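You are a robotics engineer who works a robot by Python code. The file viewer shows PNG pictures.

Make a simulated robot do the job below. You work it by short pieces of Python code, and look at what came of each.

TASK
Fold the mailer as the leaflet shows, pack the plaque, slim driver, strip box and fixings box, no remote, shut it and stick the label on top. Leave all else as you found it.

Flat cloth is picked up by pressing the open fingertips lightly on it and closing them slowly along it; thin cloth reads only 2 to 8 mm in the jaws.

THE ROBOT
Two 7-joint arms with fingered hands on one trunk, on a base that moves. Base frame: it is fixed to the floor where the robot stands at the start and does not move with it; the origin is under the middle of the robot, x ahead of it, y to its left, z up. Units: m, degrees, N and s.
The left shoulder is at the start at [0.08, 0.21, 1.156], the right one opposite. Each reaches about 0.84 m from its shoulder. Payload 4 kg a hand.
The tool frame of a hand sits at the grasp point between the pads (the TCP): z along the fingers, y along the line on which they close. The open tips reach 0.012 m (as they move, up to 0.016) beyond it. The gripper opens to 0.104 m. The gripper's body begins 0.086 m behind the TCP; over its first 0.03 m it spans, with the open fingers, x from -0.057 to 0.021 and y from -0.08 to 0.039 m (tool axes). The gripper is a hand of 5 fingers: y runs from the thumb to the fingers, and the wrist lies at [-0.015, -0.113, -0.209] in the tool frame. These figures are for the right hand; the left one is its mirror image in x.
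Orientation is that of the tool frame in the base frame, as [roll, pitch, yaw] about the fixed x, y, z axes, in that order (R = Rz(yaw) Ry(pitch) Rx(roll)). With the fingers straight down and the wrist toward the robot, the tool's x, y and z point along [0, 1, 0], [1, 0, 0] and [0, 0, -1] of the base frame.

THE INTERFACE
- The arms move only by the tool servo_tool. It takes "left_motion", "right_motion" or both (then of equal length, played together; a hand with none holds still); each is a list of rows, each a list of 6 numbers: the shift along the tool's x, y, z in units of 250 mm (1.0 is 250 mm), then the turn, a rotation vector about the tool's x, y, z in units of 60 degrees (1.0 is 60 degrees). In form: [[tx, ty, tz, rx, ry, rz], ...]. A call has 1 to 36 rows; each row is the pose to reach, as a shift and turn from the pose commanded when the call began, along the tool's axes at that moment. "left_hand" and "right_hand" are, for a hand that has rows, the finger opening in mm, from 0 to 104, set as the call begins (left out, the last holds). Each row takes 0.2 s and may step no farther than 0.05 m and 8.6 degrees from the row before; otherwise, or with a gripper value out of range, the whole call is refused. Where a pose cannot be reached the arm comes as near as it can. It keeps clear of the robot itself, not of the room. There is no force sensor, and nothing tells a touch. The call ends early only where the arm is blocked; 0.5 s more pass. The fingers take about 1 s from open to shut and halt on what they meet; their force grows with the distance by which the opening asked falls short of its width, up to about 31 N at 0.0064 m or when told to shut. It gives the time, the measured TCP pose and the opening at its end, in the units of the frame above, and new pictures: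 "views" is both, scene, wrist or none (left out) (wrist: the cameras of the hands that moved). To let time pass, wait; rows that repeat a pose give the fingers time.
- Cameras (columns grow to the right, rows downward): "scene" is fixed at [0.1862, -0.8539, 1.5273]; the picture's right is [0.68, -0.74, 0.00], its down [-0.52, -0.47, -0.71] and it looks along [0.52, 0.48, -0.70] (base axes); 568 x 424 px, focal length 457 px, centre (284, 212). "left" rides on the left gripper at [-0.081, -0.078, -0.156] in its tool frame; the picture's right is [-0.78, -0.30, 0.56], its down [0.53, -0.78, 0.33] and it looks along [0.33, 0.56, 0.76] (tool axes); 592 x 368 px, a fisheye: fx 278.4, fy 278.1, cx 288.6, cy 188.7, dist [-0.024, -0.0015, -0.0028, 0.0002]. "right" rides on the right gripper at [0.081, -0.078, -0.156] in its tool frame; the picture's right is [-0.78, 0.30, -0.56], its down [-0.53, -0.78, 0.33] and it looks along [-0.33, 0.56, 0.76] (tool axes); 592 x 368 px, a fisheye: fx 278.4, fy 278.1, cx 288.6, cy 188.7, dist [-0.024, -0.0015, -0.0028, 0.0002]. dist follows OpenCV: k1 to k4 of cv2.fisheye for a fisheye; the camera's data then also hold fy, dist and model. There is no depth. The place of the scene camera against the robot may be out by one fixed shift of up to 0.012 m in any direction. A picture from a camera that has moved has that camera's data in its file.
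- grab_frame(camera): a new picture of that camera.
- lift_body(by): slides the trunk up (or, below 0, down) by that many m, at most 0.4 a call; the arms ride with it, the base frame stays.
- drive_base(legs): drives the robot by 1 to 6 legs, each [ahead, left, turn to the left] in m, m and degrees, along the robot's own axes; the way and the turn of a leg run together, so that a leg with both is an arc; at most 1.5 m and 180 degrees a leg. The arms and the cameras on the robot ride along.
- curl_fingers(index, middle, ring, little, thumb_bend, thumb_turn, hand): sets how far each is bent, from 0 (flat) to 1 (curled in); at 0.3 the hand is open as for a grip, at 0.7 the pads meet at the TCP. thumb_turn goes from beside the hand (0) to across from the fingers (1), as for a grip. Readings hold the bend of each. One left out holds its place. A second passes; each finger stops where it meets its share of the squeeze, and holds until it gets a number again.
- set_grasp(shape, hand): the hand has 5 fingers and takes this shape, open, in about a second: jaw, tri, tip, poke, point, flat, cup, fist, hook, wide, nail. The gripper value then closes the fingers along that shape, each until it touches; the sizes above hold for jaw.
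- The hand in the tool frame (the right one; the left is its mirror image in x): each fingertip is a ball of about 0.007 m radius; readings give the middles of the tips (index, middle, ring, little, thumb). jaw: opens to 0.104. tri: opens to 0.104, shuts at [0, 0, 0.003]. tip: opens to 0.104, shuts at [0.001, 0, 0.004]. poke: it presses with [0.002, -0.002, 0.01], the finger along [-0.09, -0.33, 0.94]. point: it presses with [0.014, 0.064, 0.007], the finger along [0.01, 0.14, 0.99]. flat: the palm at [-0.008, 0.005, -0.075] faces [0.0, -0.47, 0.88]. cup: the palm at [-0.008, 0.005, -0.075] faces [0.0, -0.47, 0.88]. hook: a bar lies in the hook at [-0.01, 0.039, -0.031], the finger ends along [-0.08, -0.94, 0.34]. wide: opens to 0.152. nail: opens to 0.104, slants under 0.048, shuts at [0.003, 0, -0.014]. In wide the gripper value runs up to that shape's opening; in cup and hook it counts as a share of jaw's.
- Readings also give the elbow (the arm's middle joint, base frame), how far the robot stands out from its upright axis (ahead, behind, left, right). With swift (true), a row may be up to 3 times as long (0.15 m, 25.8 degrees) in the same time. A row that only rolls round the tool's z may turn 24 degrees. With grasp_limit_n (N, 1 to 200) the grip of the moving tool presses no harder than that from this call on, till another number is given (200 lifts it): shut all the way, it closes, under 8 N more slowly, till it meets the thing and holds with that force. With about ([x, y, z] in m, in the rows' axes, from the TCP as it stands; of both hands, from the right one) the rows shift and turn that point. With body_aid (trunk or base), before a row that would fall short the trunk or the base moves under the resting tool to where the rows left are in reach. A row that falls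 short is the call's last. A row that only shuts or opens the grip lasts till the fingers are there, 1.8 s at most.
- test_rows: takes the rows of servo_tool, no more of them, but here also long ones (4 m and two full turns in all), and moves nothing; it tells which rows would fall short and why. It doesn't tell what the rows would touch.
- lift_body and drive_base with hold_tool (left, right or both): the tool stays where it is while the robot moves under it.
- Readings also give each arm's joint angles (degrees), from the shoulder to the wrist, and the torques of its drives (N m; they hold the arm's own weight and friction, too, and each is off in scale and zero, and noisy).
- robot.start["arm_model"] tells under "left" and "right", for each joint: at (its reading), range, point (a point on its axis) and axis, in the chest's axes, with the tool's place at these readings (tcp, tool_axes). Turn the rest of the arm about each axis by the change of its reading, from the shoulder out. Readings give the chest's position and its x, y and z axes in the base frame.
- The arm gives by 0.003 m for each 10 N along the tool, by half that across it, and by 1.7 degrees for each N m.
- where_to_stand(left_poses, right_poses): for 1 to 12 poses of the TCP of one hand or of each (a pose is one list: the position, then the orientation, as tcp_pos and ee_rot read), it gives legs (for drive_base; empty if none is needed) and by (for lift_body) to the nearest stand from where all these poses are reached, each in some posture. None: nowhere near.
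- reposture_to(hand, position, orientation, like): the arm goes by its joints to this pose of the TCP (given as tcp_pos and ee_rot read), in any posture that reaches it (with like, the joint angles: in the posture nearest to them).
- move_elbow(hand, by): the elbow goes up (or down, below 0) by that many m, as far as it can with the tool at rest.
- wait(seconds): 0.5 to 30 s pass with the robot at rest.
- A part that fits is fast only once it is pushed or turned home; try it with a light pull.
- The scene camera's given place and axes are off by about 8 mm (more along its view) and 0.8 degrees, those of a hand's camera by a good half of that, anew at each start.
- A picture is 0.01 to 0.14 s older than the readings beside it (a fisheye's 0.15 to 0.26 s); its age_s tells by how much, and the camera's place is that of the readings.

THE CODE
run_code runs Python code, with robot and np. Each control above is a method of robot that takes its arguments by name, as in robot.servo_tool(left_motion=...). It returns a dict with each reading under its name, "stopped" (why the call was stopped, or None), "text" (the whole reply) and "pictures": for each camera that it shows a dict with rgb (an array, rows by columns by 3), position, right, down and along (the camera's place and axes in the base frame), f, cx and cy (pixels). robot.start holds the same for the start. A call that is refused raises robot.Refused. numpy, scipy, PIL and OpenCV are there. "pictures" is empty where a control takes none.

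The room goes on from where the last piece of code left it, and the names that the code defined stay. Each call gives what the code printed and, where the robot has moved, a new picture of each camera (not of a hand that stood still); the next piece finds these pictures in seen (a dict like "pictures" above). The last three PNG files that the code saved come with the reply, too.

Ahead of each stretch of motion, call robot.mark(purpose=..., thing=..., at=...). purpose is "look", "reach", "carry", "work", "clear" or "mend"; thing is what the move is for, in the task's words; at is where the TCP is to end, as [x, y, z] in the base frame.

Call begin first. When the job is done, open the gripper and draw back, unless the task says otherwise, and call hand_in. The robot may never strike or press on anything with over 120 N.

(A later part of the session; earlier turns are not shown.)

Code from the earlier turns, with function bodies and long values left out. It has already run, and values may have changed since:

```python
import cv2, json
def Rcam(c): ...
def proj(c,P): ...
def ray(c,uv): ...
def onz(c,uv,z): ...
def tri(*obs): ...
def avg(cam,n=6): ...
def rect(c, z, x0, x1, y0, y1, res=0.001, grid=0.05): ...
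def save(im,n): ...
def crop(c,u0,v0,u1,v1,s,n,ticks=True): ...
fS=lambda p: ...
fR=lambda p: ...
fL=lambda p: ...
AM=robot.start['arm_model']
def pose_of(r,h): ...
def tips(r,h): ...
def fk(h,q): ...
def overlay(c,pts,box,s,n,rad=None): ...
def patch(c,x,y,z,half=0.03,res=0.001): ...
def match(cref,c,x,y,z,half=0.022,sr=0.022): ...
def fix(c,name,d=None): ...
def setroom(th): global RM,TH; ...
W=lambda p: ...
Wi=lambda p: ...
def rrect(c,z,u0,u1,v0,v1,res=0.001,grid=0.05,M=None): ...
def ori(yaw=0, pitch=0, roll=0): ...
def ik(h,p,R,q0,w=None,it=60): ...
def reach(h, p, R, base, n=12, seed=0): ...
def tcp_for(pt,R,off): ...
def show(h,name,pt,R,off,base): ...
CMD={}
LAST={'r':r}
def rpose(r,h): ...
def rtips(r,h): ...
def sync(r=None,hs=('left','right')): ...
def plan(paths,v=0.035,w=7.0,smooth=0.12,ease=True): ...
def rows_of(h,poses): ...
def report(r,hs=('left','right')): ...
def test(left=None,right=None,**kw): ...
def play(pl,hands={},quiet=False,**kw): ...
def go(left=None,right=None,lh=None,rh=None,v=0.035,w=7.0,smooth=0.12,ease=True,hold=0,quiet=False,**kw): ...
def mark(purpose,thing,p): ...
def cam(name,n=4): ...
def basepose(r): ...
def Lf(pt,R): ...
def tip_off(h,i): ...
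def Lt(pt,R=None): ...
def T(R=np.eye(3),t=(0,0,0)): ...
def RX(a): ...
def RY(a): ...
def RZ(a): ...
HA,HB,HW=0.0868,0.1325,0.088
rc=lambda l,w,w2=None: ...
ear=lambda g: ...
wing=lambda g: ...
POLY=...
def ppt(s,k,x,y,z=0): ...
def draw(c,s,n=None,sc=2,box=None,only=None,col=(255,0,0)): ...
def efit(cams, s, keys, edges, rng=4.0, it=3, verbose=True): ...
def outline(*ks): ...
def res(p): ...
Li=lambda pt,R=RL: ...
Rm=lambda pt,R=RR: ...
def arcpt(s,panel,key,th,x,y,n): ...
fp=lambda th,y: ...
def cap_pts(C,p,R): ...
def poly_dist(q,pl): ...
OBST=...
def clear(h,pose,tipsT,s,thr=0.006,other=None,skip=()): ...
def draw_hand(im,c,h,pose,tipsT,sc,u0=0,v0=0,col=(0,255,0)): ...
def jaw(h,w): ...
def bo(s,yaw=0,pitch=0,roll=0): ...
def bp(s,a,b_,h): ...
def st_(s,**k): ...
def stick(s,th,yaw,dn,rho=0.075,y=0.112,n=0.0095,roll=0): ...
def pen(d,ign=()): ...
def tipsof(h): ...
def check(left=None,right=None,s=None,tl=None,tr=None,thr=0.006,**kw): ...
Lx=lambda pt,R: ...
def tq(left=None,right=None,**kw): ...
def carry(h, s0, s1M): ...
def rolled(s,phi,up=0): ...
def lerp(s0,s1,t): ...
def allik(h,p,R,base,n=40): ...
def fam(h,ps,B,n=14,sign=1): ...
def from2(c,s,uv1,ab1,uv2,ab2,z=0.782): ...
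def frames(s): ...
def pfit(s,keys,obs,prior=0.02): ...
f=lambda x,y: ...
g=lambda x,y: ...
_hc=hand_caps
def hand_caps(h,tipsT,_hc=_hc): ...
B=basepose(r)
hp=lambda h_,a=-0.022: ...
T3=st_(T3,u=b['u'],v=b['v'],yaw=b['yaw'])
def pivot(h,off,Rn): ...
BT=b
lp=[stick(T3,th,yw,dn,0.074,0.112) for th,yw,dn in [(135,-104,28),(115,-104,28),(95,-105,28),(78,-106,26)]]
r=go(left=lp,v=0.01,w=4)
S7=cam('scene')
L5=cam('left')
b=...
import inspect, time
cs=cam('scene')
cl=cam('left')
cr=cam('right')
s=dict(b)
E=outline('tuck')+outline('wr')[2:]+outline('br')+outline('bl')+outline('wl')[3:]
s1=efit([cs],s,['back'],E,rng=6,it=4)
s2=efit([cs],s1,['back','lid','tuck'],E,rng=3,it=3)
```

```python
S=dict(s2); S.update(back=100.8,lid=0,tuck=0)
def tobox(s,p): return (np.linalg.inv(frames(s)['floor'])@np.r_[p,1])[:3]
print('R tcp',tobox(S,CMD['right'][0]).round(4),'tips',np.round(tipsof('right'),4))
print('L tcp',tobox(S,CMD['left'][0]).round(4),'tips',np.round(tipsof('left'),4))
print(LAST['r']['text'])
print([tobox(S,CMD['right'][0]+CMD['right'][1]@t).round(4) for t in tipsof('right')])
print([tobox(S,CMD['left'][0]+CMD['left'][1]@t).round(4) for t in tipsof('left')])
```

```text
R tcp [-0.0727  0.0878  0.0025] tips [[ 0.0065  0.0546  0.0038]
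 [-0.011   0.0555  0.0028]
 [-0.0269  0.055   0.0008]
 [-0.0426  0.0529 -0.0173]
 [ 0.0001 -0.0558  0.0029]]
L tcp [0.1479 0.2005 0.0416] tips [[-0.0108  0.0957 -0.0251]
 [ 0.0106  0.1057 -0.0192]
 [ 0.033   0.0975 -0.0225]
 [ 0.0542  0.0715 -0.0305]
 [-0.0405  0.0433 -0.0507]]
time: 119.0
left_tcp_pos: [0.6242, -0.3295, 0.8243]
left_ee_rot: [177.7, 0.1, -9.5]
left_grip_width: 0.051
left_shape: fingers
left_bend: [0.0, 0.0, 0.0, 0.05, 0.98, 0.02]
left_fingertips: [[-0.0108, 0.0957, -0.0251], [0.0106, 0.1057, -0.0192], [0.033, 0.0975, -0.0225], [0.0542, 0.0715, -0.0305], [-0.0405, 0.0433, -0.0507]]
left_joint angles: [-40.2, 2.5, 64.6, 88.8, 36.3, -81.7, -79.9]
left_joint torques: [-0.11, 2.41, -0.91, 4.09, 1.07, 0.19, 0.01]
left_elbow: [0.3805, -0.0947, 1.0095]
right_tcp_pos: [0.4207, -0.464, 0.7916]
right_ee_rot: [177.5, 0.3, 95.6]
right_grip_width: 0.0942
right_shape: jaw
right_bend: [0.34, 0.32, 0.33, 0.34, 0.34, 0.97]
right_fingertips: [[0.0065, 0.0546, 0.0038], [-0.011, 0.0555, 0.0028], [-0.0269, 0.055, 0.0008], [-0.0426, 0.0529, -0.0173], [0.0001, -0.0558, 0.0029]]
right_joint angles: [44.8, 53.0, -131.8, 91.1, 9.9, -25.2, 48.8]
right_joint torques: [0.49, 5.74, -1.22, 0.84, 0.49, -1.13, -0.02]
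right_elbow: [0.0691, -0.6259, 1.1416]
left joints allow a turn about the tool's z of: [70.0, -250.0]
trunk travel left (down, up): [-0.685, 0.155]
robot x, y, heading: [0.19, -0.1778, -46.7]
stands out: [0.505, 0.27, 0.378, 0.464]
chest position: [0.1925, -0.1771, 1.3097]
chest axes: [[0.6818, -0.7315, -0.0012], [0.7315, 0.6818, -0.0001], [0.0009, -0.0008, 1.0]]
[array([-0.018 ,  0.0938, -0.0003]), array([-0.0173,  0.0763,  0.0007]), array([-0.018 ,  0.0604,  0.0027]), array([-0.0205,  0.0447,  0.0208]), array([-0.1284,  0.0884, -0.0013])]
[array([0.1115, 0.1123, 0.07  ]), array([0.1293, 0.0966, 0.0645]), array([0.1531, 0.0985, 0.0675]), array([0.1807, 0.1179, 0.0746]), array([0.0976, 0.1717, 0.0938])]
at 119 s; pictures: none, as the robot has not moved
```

```python
print(AM['left']['range']); print(AM['right']['range']); print(B, basepose(LAST['r']))
def LF(s,a,b_,h,yaw,pitch,roll=0): return Lf(bp(s,a,b_,h),bo(s,yaw,pitch,roll))
KL={'push0':LF(S,0.05,0.085,0.12,-35,0),'push1':LF(S,0.155,0.085,0.10,-35,0),
    'bl0':LF(S,0.115,0.19,0.045,-100,-5),'bl1':LF(S,0.04,0.10,0.05,-90,-5),
    'fl0':LF(S,-0.10,0.19,0.045,-70,-5),'fl1':LF(S,-0.04,0.10,0.05,-90,-5),
    'und':LF(S,-0.045,0.295,-0.012,-90,20),'vert':LF(S,-0.02,0.141,0.16,-90,20),'hor':LF(S,0,0.05,0.098,-90,20),
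    'sq':(bp(S,-0.01,0.129,0.045),bo(S,-90,0))}
RH=(bp(S,-0.086,-0.045,0.0025),bo(S,-0.6,1))
def ev(Bq,KL=KL,KR={'hold':RH},n=6):
    o={}
    for h,K in (('left',KL),('right',KR)):
        for k,(p,R) in K.items():
            x=reach(h,p,R,Bq,n=n); o[k]=round(x[0][0]) if x else -1
    return o
t0=time.time()
for Bq in [B,(0.16,-0.10,-28,1.31),(0.16,-0.10,-10,1.31),(0.16,-0.10,-28,1.2),(0.12,-0.10,-20,1.2),(0.2,-0.10,-15,1.25),(0.16,-0.05,-28,1.25)]:
    print(Bq,ev(Bq))
print(time.time()-t0)
```

```text
[[-107.0, 107.0], [-66.0, 124.0], [-147.0, 147.0], [2.0, 147.0], [-164.0, 164.0], [-115.0, 115.0], [-172.0, 172.0]]
[[-107.0, 107.0], [-66.0, 124.0], [-147.0, 147.0], [2.0, 147.0], [-164.0, 164.0], [-115.0, 115.0], [-172.0, 172.0]]
(np.float64(0.24139759554887394), np.float64(-0.10393195304247037), np.float64(-27.922127104429702), np.float64(1.3103)) (np.float64(0.23985295549952398), np.float64(-0.1043610067896212), np.float64(-27.91402907459258), np.float64(1.3097))
(np.float64(0.24139759554887394), np.float64(-0.10393195304247037), np.float64(-27.922127104429702), np.float64(1.3103)) {'push0': 26, 'push1': 41, 'bl0': 43, 'bl1': 40, 'fl0': 36, 'fl1': 38, 'und': 18, 'vert': 16, 'hor': 41, 'sq': 47, 'hold': 57}
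(0.16, -0.1, -28, 1.31) {'push0': 35, 'push1': 48, 'bl0': 29, 'bl1': 49, 'fl0': 35, 'fl1': 45, 'und': 20, 'vert': 24, 'hor': 53, 'sq': 57, 'hold': 54}
(0.16, -0.1, -10, 1.31) {'push0': 39, 'push1': 51, 'bl0': 34, 'bl1': 48, 'fl0': 41, 'fl1': 52, 'und': 32, 'vert': 42, 'hor': 60, 'sq': 57, 'hold': 54}
(0.16, -0.1, -28, 1.2) {'push0': 17, 'push1': 30, 'bl0': 10, 'bl1': 26, 'fl0': 15, 'fl1': 28, 'und': 9, 'vert': 14, 'hor': 36, 'sq': 35, 'hold': 61}
(0.12, -0.1, -20, 1.2) {'push0': 24, 'push1': 36, 'bl0': 14, 'bl1': 27, 'fl0': 20, 'fl1': 29, 'und': 15, 'vert': 25, 'hor': 47, 'sq': 36, 'hold': 60}
(0.2, -0.1, -15, 1.25) {'push0': 25, 'push1': 37, 'bl0': 23, 'bl1': 38, 'fl0': 28, 'fl1': 38, 'und': 18, 'vert': 24, 'hor': 47, 'sq': 47, 'hold': 46}
(0.16, -0.05, -28, 1.25) {'push0': 27, 'push1': 38, 'bl0': 24, 'bl1': 39, 'fl0': 30, 'fl1': 41, 'und': 19, 'vert': 25, 'hor': 49, 'sq': 47, 'hold': 60}
4.472278118133545
at 119 s; pictures: none, as the robot has not moved
```

```python
RING=np.array([0.033,0.0975,-0.0225])
Rh=bo(S,-0.3,-4)
R_path=[(bp(S,-0.084,0.085,0.030),bo(S,-0.5,-1)),(bp(S,-0.091,0.02,0.036),Rh),(bp(S,-0.091,-0.045,0.032),Rh),(bp(S,-0.091,-0.045,0.0165),Rh)]
def pushb(th,n=0.0085,rho=0.125,yaw=-35,pit=0): 
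    R=bo(S,yaw,pit); return (tcp_for(ppt(st_(S,back=th),'back',rho,0.10,n),R,RING),R)
L_path=[LF(S,0.135,0.235,0.10,-98,0),LF(S,0.035,0.245,0.115,-68,0),LF(S,0.012,0.14,0.125,-42,0),pushb(100.8,0.02)]
Sf=st_(S,front=88)
check(L_path,R_path,Sf)
t=tq(L_path+[pushb(th) for th in (100,90,80,70,60,50)],R_path+[(bp(S,-0.091,-0.045,0.0078),Rh)]*6); print(t[2]['text'])
for th in (100,80,60,50): print(th,clear('left',pushb(th),tipsof('left'),st_(Sf,back=th),0.02,other=('right',R_path[-1],tipsof('right'))))
```

```text
left 16 {}
right 16 {'t0-floor': (-5, 0), 't1-floor': (-4, 0), 't2-floor': (-2, 0), 'palm-front': (1, 0), 'thumb-front': (-4, 0), 't0-table': (-3, 0), 't1-table': (-2, 0), 't2-table': (0, 0)}
16 rows: left hand would fall short: row 10 (row 10: the arm would meet the robot's body; short by 0.011 m and 2.0 degrees; another posture of the arm reaches the last pose; with body_aid the robot looks for a place from which the rows are in reach)
left fingertips at the last pose, as now bent (base frame): [[0.51, -0.478, 0.904], [0.529, -0.464, 0.898], [0.533, -0.441, 0.902], [0.52, -0.41, 0.91], [0.449, -0.478, 0.93]]
right fingertips at the last pose, as now bent (base frame): [[0.466, -0.588, 0.792], [0.469, -0.605, 0.792], [0.47, -0.621, 0.796], [0.471, -0.637, 0.813], [0.357, -0.606, 0.8]]
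left hand would fall short: row 10 (row 10: the arm would meet the robot's body; short by 0.02 m and 4.0 degrees; another posture of the arm reaches the last pose; with body_aid the robot looks for a place from which the rows are in reach)
left fingertips at the last pose, as now bent (base frame): [[0.626, -0.466, 0.886], [0.645, -0.452, 0.88], [0.649, -0.428, 0.884], [0.636, -0.397, 0.892], [0.566, -0.466, 0.912]]
right fingertips at the last pose, as now bent (base frame): [[0.466, -0.589, 0.783], [0.469, -0.605, 0.784], [0.47, -0.621, 0.787], [0.471, -0.637, 0.804], [0.357, -0.606, 0.792]]
100 {'t1-lid': 8, 't2-lid': 1, 't3-lid': 11, 't2-wl': 15, 't3-wl': 9}
80 {'t1-lid': 6, 't2-lid': 1, 't3-lid': 14, 't2-wl': 16, 't3-wl': 11}
60 {'t1-lid': 5, 't2-lid': 1, 't3-lid': 15, 't2-wl': 16, 't3-wl': 13}
50 {'t1-lid': 4, 't2-lid': 1, 't3-lid': 15, 't2-wl': 16, 't3-wl': 13}
at 119 s; pictures: scene
```

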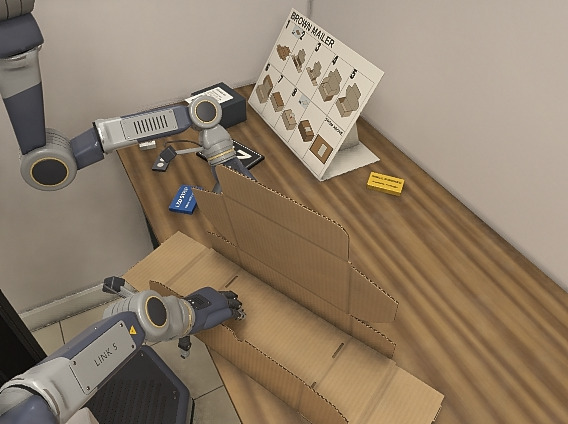

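```python
mark('reach','mailer back wall',bp(S,0.12,0.37,0.045))
r=robot.drive_base(legs=[[-0.0756,-0.026,18]],hold_tool='right'); LAST['r']=r
print(r['stopped'], r['time']); sync(r,['left']); report(r); B=basepose(r); print(B)
print([tobox(S,CMD['left'][0]+CMD['left'][1]@t).round(4) for t in tipsof('left')])
```

```text
None 122.7
t 122.7 stopped: None
  left tcp [0.5981 0.0342 0.8237] err mm [0. 0. 0.] rot [0. 0. 0.] w 0.0507 elb [0.27 0.08 1.01] q [-40.3, 2.5, 64.6, 88.4, 36.3, -81.3, -80.0] tq [0.39, 2.44, -0.68, 3.97, 1.02, 0.11, -0.01]
  right tcp [ 0.5505 -0.3007  0.7927] err mm [4.5 2.4 8.2] rot [ 0.5 -1.9  0.3] w 0.0937 elb [ 0.28 -0.57  1.15] q [59.1, 54.9, -131.8, 89.1, 8.6, -23.4, 53.4] tq [0.38, 6.0, -1.9, 0.38, 0.66, -1.17, -0.06]
(np.float64(0.16190224400151879), np.float64(-0.10204010675843427), np.float64(-9.951265119331136), np.float64(1.3109))
[array([0.1112, 0.2758, 0.0706]), array([0.133 , 0.2664, 0.0651]), array([0.155 , 0.2756, 0.0681]), array([0.1752, 0.3027, 0.075 ]), array([0.0799, 0.3288, 0.0937])]
at 123 s; pictures: scene, left
```

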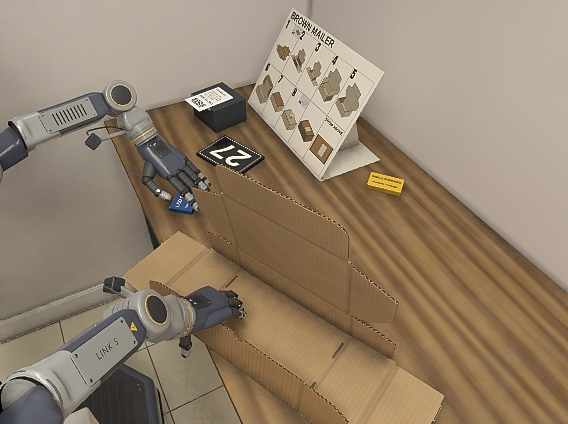

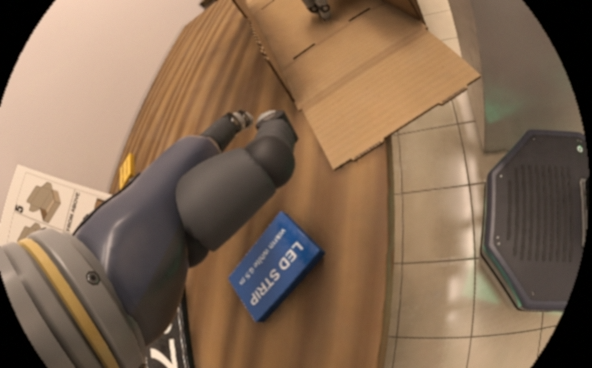

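```python
PIC={}
PIC['l1']=cam('left'); PIC['s1']=cam('scene')
sync(LAST['r'],['right'])
R_path=[(bp(S,-0.084,0.085,0.036),bo(S,-0.5,-1)),(bp(S,-0.091,0.02,0.042),Rh),(bp(S,-0.091,-0.045,0.038),Rh),(bp(S,-0.091,-0.045,0.027),Rh)]
L_path=[LF(S,0.10,0.262,0.085,-82,1),LF(S,0.035,0.245,0.115,-62,0),LF(S,0.012,0.14,0.125,-42,0),pushb(100.8,0.02)]
check(L_path,R_path,Sf)
t=tq(L_path+[pushb(th) for th in (100,90,80,70,60,50)],R_path+[(bp(S,-0.091,-0.045,0.0078),Rh)]*6); print(t[1])
```

```text
left 12 {}
right 12 {'thumb-front': (1, 0)}
12 rows: every row is in reach
left fingertips at the last pose, as now bent (base frame): [[0.51, -0.478, 0.904], [0.529, -0.463, 0.898], [0.533, -0.44, 0.902], [0.52, -0.409, 0.91], [0.45, -0.477, 0.93]]
right fingertips at the last pose, as now bent (base frame): [[0.467, -0.588, 0.8], [0.468, -0.605, 0.8], [0.47, -0.621, 0.804], [0.471, -0.637, 0.821], [0.357, -0.606, 0.809]]
every row is in reach
at 123 s; pictures: scene
```

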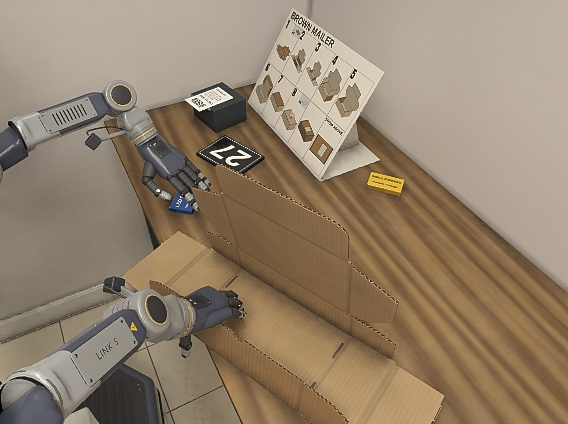

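```python
mark('reach','mailer back wall',L_path[-1][0])
r=go(L_path,R_path)
cs=cam('scene'); cl=cam('left'); cr=cam('right')
EF=outline('fl')+outline('fr')+[('front',(0.088,-0.13),(0.088,-0.08))]
ES=[('il',(0.087,-0.081),(0.087,0.081)),('il',(0,0.084),(0.087,0.081)),('il',(0,-0.084),(0.087,-0.081)),('ir',(0,0.084),(0.087,0.081)),('sr',(0,0.0875),(0.0895,0.0875))]
EB=outline('tuck')+outline('wr')[2:]+outline('br')+outline('bl')
s3=efit([cs,cl,cr],st_(S,front=88),['u','v','yaw','front','back'],EF+ES+EB,rng=4,it=3)
draw(cs,s3,'a.png',3,box=(110,140,470,424)); draw(cl,s3,'b.png',2); draw(cr,s3,'c.png',2)
```

```text
t 126.3 stopped: None
  left tcp [ 0.5441 -0.2597  0.8784] err mm [-0.3 -1.3 -0.1] rot [ 0.2 -0.1  0.1] w 0.051 elb [0.32 0.05 1.02] q [-41.7, 15.5, -14.5, 84.9, -27.1, -79.1, 57.0] tq [0.41, 6.47, -0.29, 4.1, -0.93, 0.44, -0.03]
  right tcp [ 0.5866 -0.4328  0.807 ] err mm [ 0.5 -1.7 -2. ] rot [ 0.1  0.  -0. ] w 0.0948 elb [ 0.36 -0.58  1.28] q [45.9, 79.9, -145.7, 77.1, 39.7, -0.9, 52.3] tq [-0.01, 12.3, 3.05, 0.59, 0.06, 0.41, 0.07]
{'u': 0.6476, 'v': -0.3522, 'yaw': 25.2281, 'front': 88.6574, 'back': 100.2327} n 518 med 0.66
at 126 s; pictures: scene, right, left, a.png, b.png, c.png
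```

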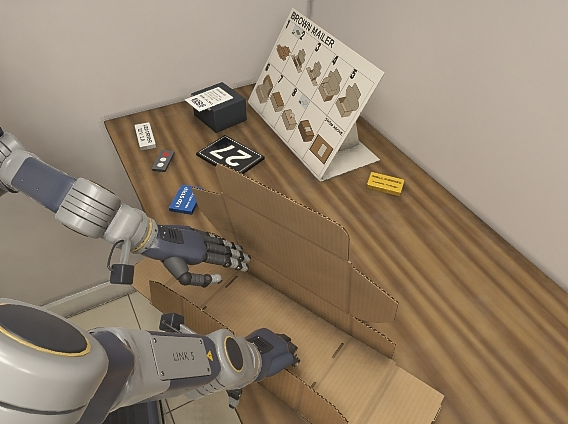

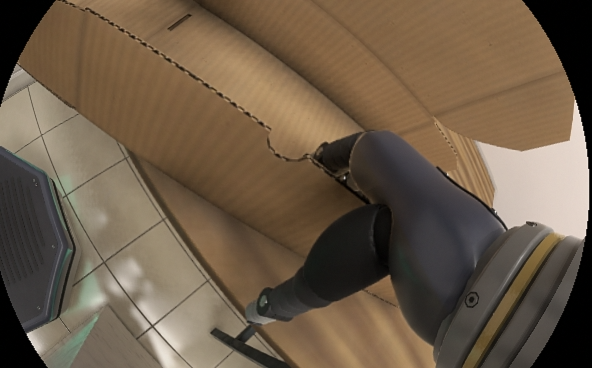

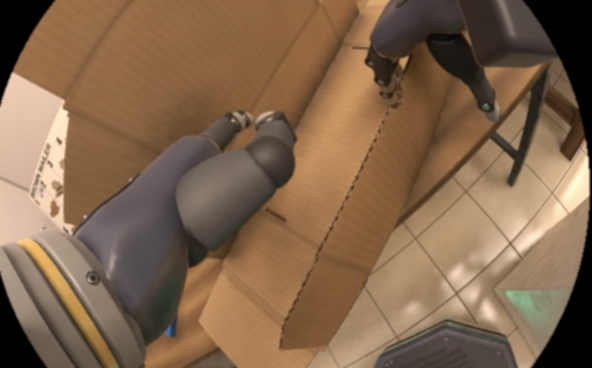

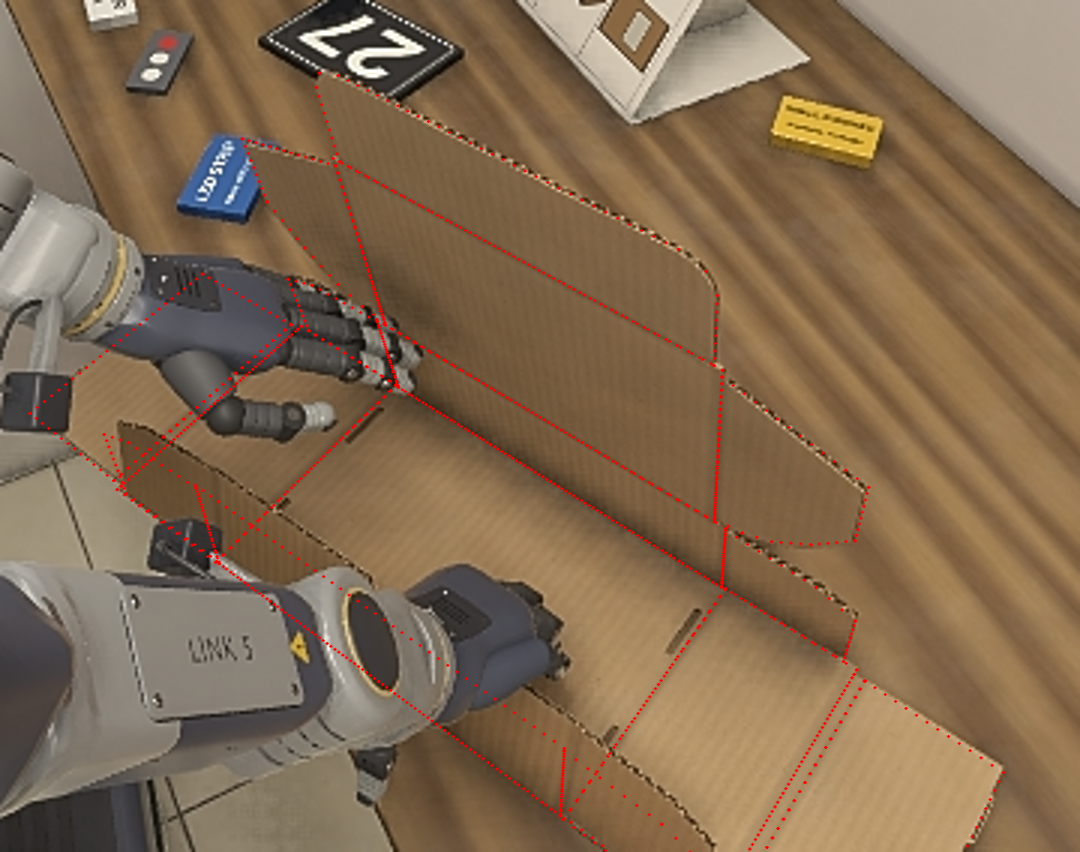

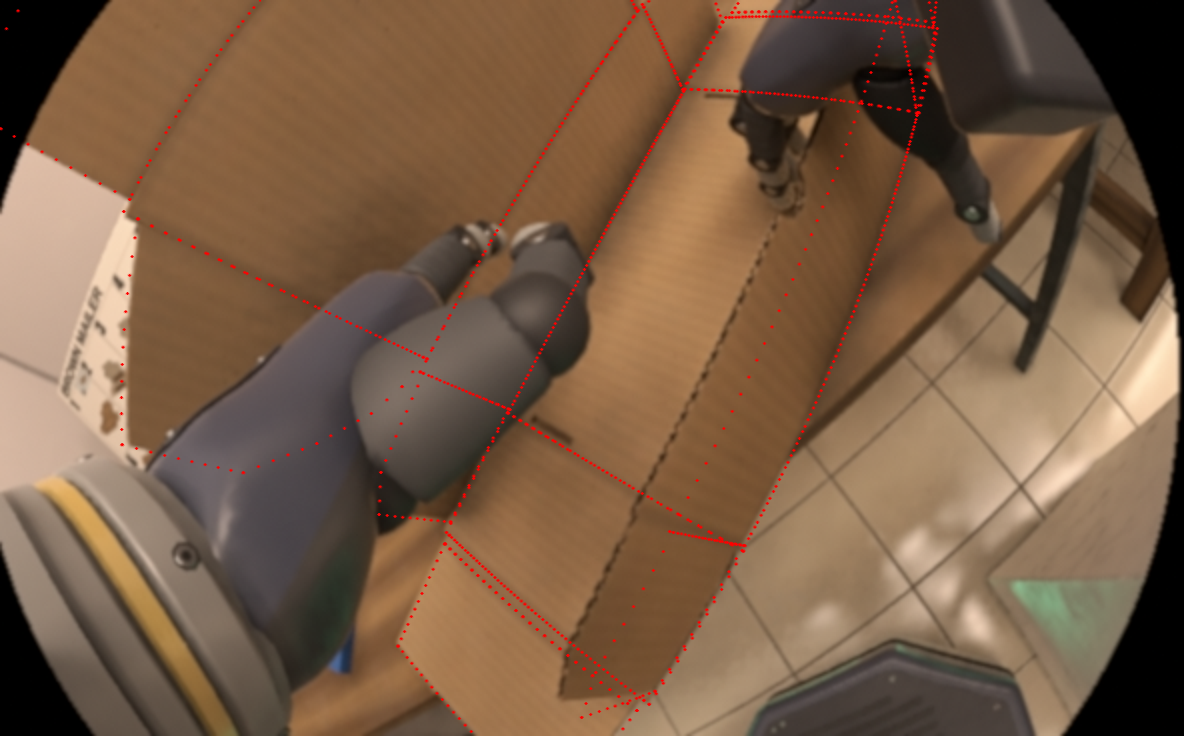

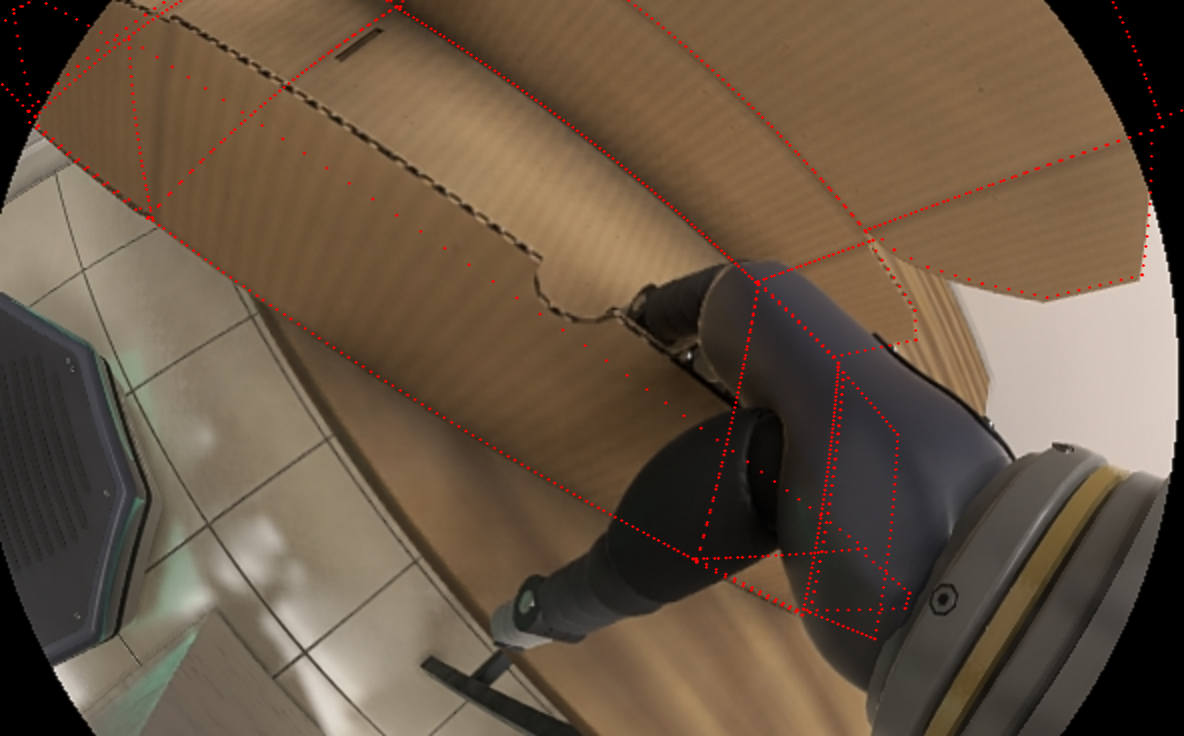

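```python
EF=outline('fl')+outline('fr')+[('front',(0.088,-0.13),(0.088,-0.08))]
s3=efit([cs,cl,cr],st_(S,front=98),['u','v','yaw','front','back'],EF+ES+EB,rng=4,it=3)
draw(cs,s3,'a.png',3,box=(110,140,470,424)); draw(cl,s3,'b.png',2); draw(cr,s3,'c.png',2)
print(clear('right',rpose(LAST['r'],'right'),tipsof('right'),s3,0.02))
```

```text
{'u': 0.6473, 'v': -0.3519, 'yaw': 25.186, 'front': 99.8559, 'back': 100.1829} n 572 med 0.65
{'t0-floor': 10, 't1-floor': 9, 't2-floor': 13, 'palm-front': 5, 'f0-front': 6, 'f1-front': 11, 'f2-front': 7, 'f3-front': 1, 't0-table': 12, 't1-table': 11, 't2-table': 15, 'tt-table': 20}
at 126 s; pictures: a.png, b.png, c.png
```

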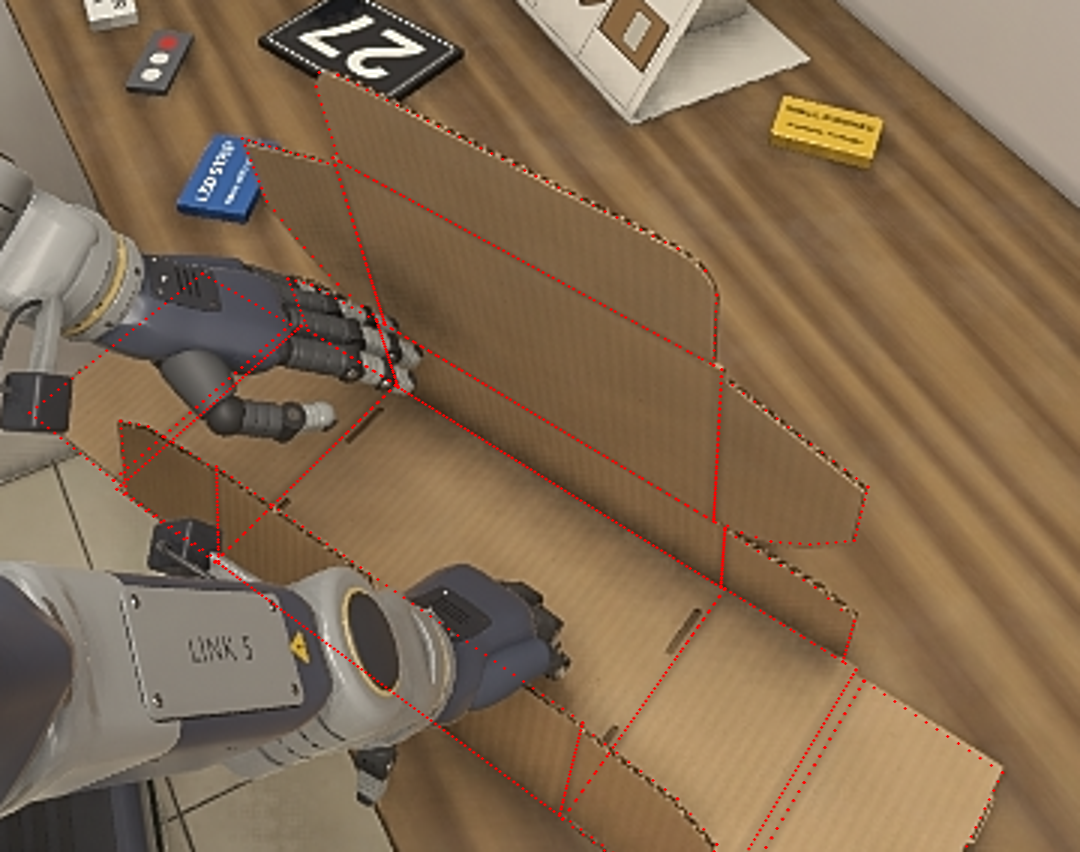

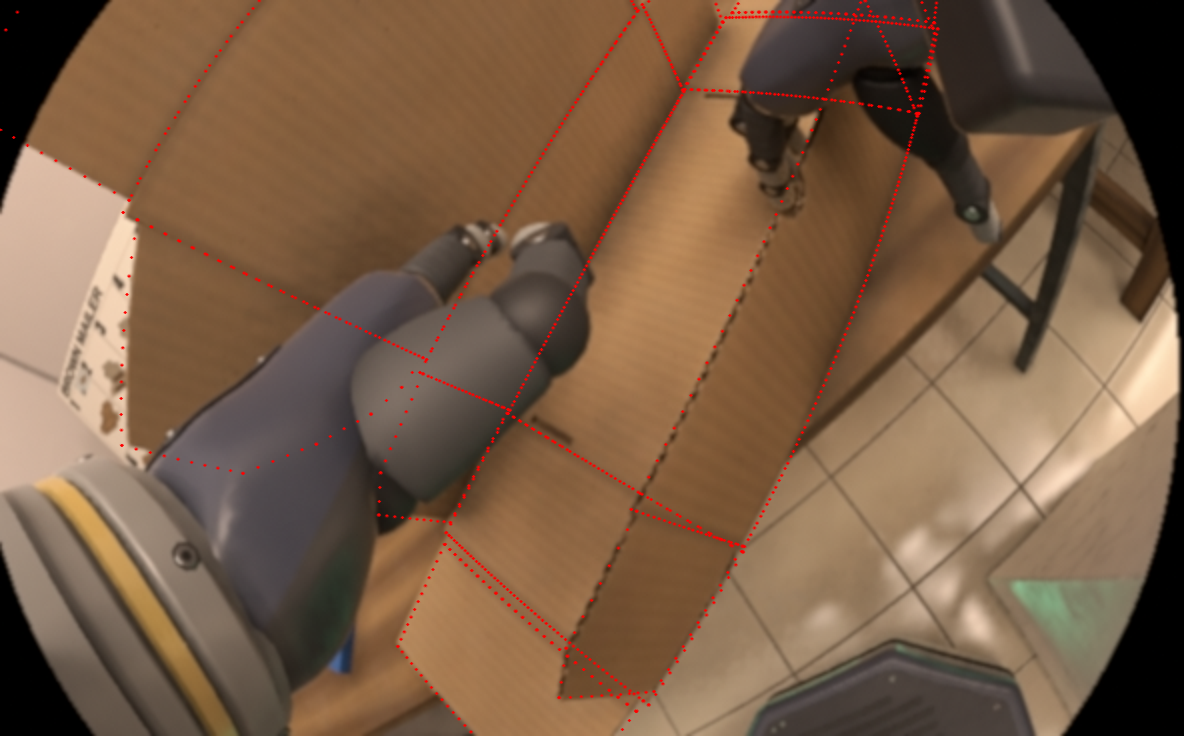

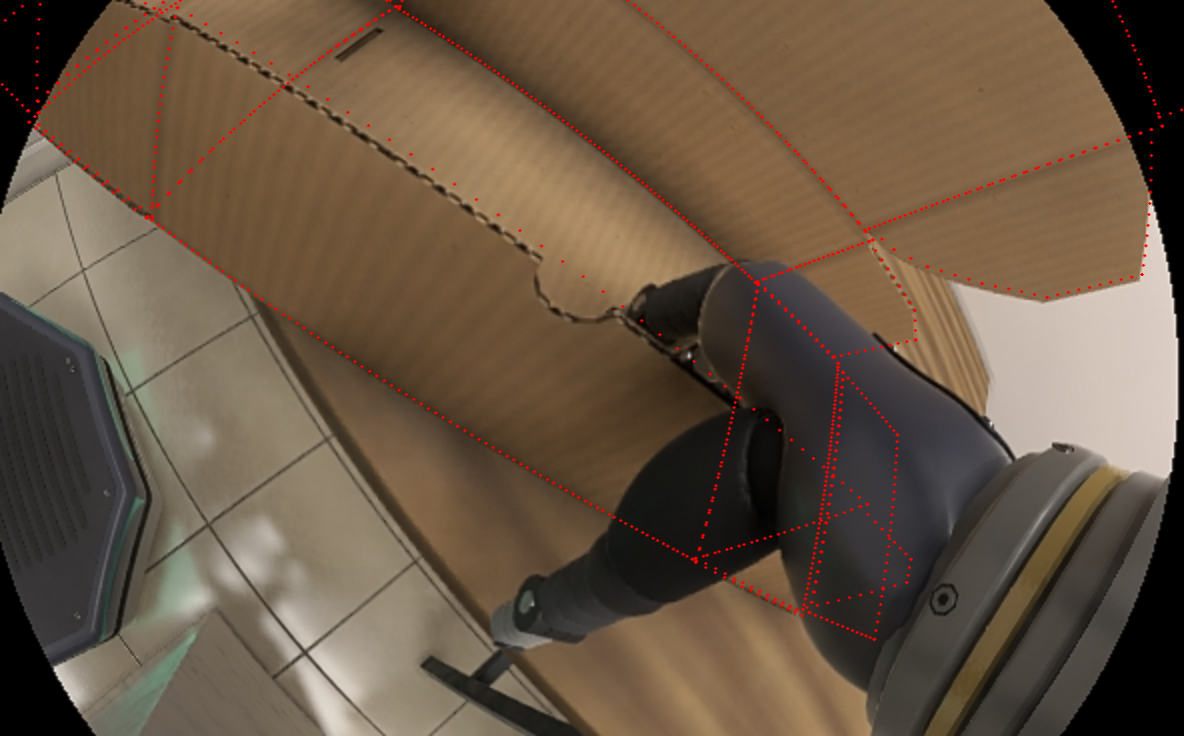

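```python
S=dict(s3); S.update(front=99.3,back=100.3)
Rh=bo(S,0,-2); Hc=(bp(S,-0.077,-0.045,0.013),Rh); Hp=(bp(S,-0.077,-0.045,0.0075),Rh)
print(clear('right',Hc,tipsof('right'),S,0.01))
sync(LAST['r'],['right'])
mark('work','mailer back wall',pushb(55)[0])
r=go([pushb(100.3,0.016),pushb(100.3,0.012)],[(bp(S,-0.079,-0.045,0.020),Rh),Hp],v=0.008,quiet=False)
if not r['stopped']:
    r=go([pushb(th) for th in (95,85,75,65,55)],v=0.02)
cs=cam('scene'); cl=cam('left'); cr=cam('right')
print(np.round(tipsof('left'),4))
draw(cs,st_(S,back=60),'a.png',2); draw(cl,st_(S,back=60),'b.png',2); draw(cr,st_(S,back=60),'c.png',2)
```

```text
{'t0-floor': 0, 't1-floor': -1, 't2-floor': 3, 'palm-front': 1, 'f3-front': 10, 't0-table': 2, 't1-table': 1, 't2-table': 5, 'tt-table': 6}
t 128.3 stopped: None
  left tcp [ 0.5506 -0.2545  0.8802] err mm [-0.1  0.5 -0.1] rot [ 0.2 -0.1  0.1] w 0.0509 elb [0.32 0.04 1.02] q [-40.8, 15.6, -14.0, 85.0, -26.6, -78.6, 55.5] tq [0.53, 6.95, -0.38, 3.89, -0.89, 0.48, -0.05]
  right tcp [ 0.5979 -0.4245  0.796 ] err mm [1.2 0.9 6.5] rot [ 0.4 -1.1  0. ] w 0.093 elb [ 0.35 -0.58  1.25] q [47.4, 74.7, -142.2, 73.3, 37.0, -0.2, 49.5] tq [0.05, 8.92, 1.45, -0.62, -0.06, -0.41, -0.01]
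t 131.0 stopped: None
  left tcp [ 0.6419 -0.2116  0.8664] err mm [ 1.7  1.2 -0.4] rot [ 0.3 -0.1  0.1] w 0.0512 elb [0.34 0.04 1.02] q [-30.1, 18.2, -8.6, 78.8, -21.5, -68.2, 42.2] tq [0.24, 7.74, -0.56, 4.42, -0.65, 0.47, -0.03]
  right tcp [ 0.5992 -0.4241  0.7949] err mm [2.5 1.4 5.4] rot [ 0.4 -1.3  0.1] w 0.0953 elb [ 0.35 -0.58  1.24] q [47.4, 74.6, -142.1, 73.2, 37.0, -0.2, 49.5] tq [0.53, 8.22, 0.21, 0.28, -0.05, -0.59, -0.03]
[[-0.0108  0.0957 -0.0251]
 [ 0.0106  0.1057 -0.0192]
 [ 0.0338  0.0978 -0.0242]
 [ 0.0542  0.0715 -0.0305]
 [-0.0399  0.0422 -0.0507]]
at 131 s; pictures: scene, right, left, a.png, b.png, c.png
```

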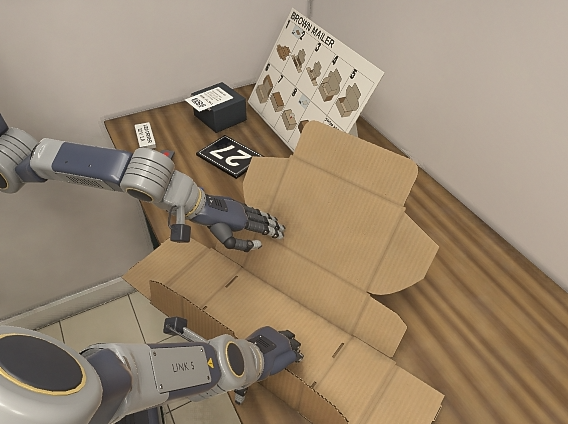

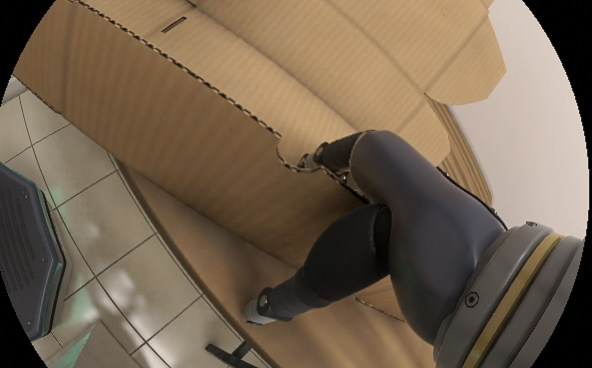

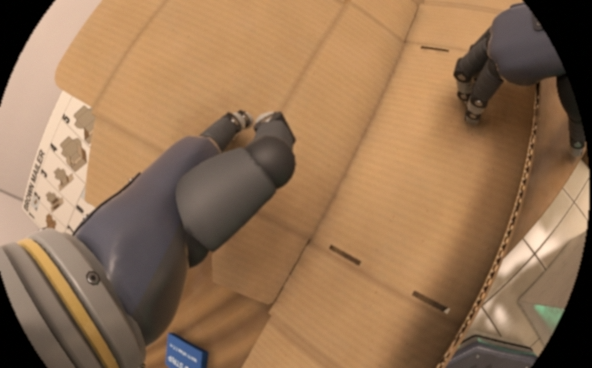

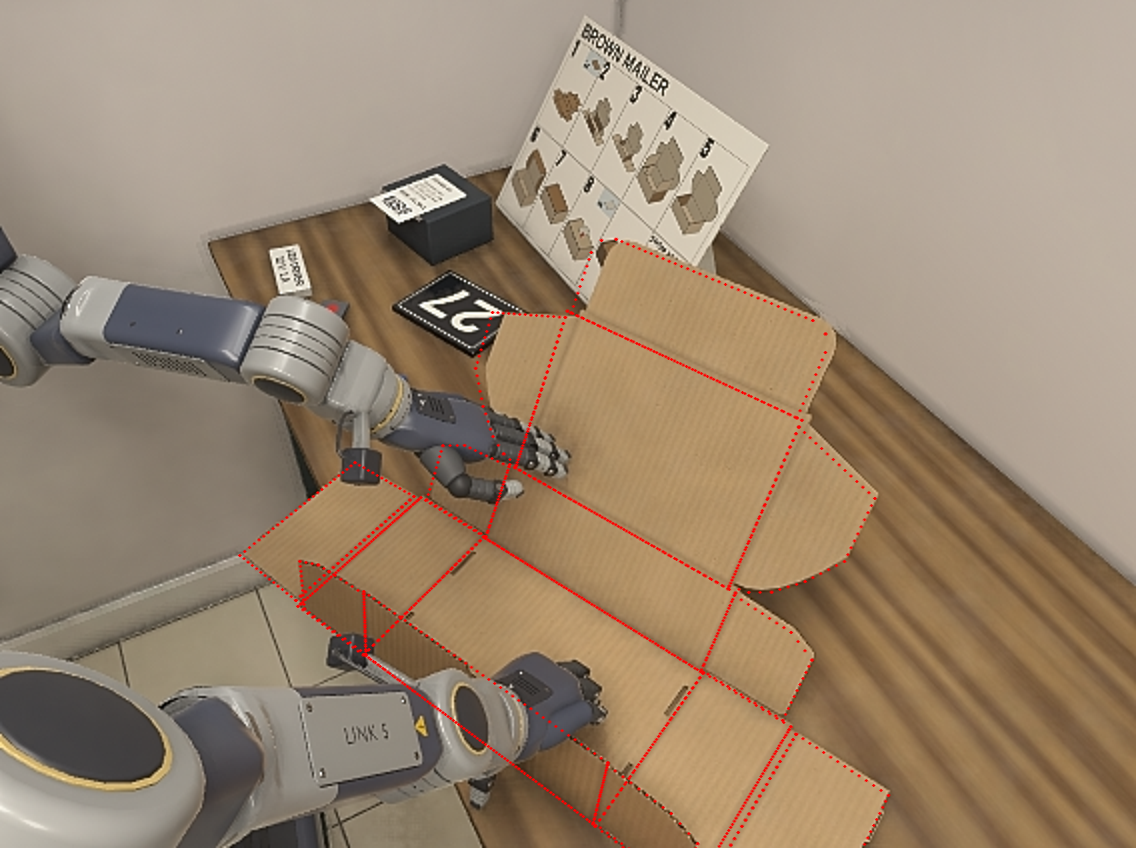

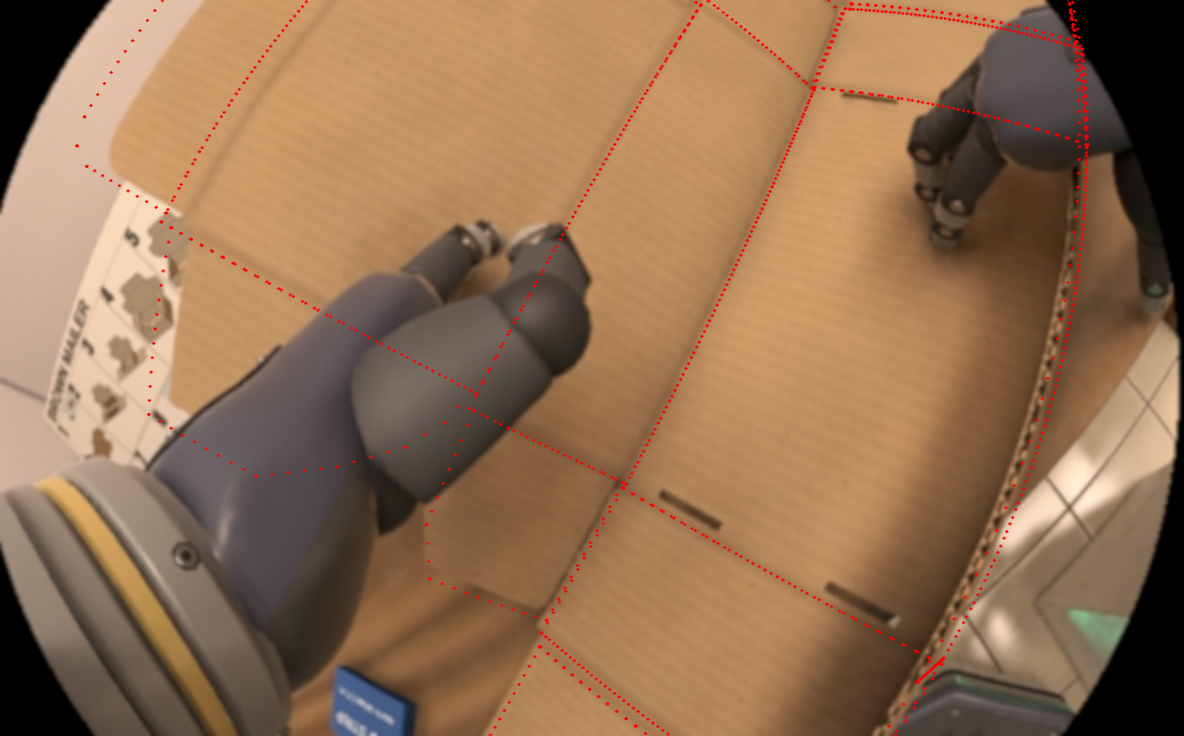

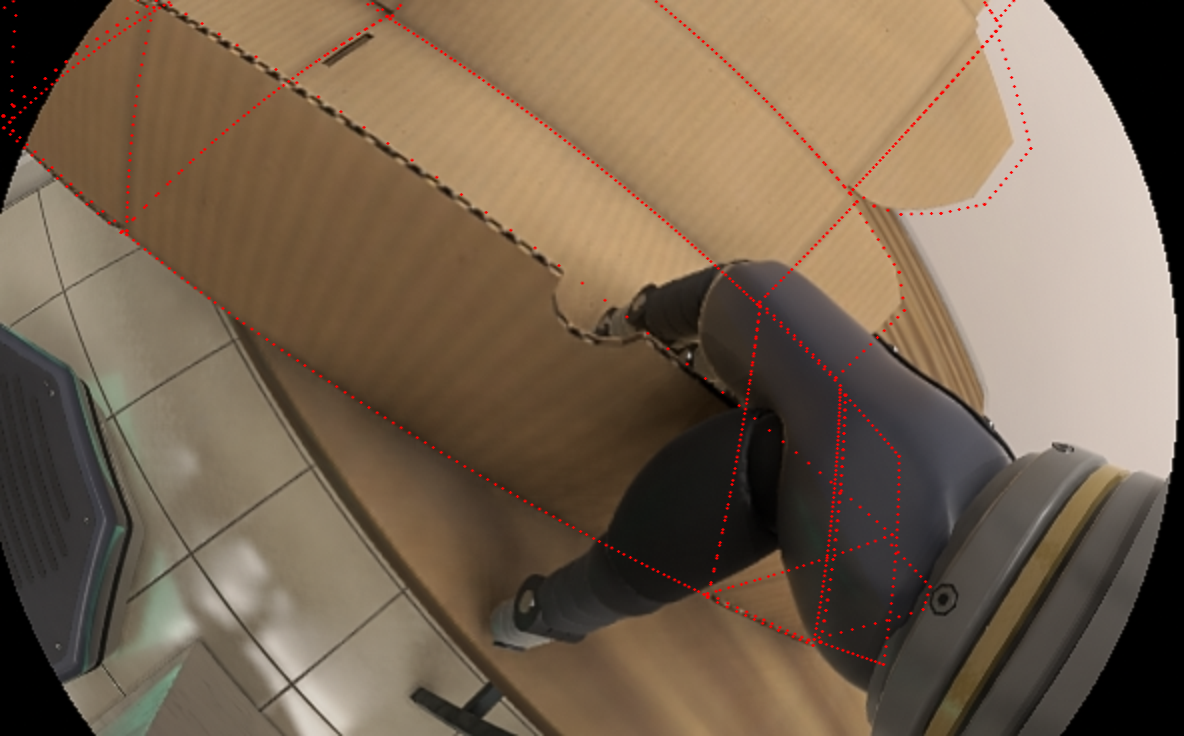

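```python
q=efit([cs,cl,cr],st_(S,back=59,lid=-3),['back','lid'],EB+outline('wl')[3:],rng=5,it=4)
mark('clear','mailer back wall',pushb(99,0.012)[0])
r=go([pushb(th) for th in (65,75,85,95)]+[pushb(99,0.012)],v=0.025)
cs=cam('scene'); cl=cam('left'); cr=cam('right')
def scan(cams,s,key,edges,vals):
    # edge strength along the projected outline for each value
    G=[]
    for c in cams:
        g=cv2.GaussianBlur(c['rgb'].astype(np.float32),(0,0),0.8); G.append((cv2.Sobel(g,cv2.CV_32F,1,0)/8,cv2.Sobel(g,cv2.CV_32F,0,1)/8))
    out=[]
    for v_ in vals:
        F=frames(st_(s,**{key:v_})); P=[];D=[]
        for k,a,b_ in edges:
            a=np.array(a);b_=np.array(b_); m=max(3,int(np.linalg.norm(b_-a)/0.004)); q=np.linspace(a,b_,m+2)[1:-1]
            P.append((np.c_[q,np.zeros(m),np.ones(m)]@F[k].T)[:,:3]); D.append(np.tile(F[k][:3,:2]@(b_-a)/np.linalg.norm(b_-a),(m,1)))
        P=np.vstack(P);D=np.vstack(D); sc=0
        for c,(gx,gy) in zip(cams,G):
            uv=proj(c,W(P)); t=proj(c,W(P+0.001*D))-uv; t/=np.linalg.norm(t,axis=1)[:,None]+1e-9
            X=uv.astype(np.float32)[None]; a=cv2.remap(gx,X[...,0],X[...,1],cv2.INTER_LINEAR)[0]; b_=cv2.remap(gy,X[...,0],X[...,1],cv2.INTER_LINEAR)[0]
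            sc+=np.minimum(np.linalg.norm(-a*t[:,1:2]+b_*t[:,0:1],axis=1),15).mean()
        out.append(sc)
    out=np.array(out); j=np.argsort(-out)[:4]; print(key,[(round(float(vals[i]),1),round(float(out[i]),2)) for i in j],'median',np.median(out).round(2)); return float(vals[j[0]])
bk=scan([cs],S,'back',EB,np.arange(60,110,0.5))
q=efit([cs],st_(S,back=bk),['back','lid'],EB,rng=3,it=3)
draw(cs,q,'a.png',2)
```

```text
{'back': 57.264, 'lid': -4.2691} n 389 med 0.5
t 133.2 stopped: None
  left tcp [ 0.5535 -0.2533  0.8813] err mm [0.3 0.4 0.2] rot [ 0.2 -0.1  0.1] w 0.0509 elb [0.32 0.05 1.02] q [-40.5, 15.8, -14.0, 85.2, -26.5, -78.7, 55.1] tq [0.39, 6.87, -0.43, 3.95, -0.93, 0.46, -0.04]
  right tcp [ 0.6    -0.4236  0.796 ] err mm [3.3 1.9 6.5] rot [ 0.5 -1.2  0.1] w 0.0947 elb [ 0.35 -0.58  1.25] q [47.3, 74.6, -142.0, 73.2, 37.0, -0.2, 49.5] tq [1.45, 8.3, -0.66, 0.74, -0.11, -0.91, -0.05]
back [(60.0, 13.79), (60.5, 13.63), (61.0, 13.32), (61.5, 12.39)] median 5.41
{'back': 58.1729, 'lid': 2.0504} n 201 med 0.49
at 133 s; pictures: scene, left, a.png
```

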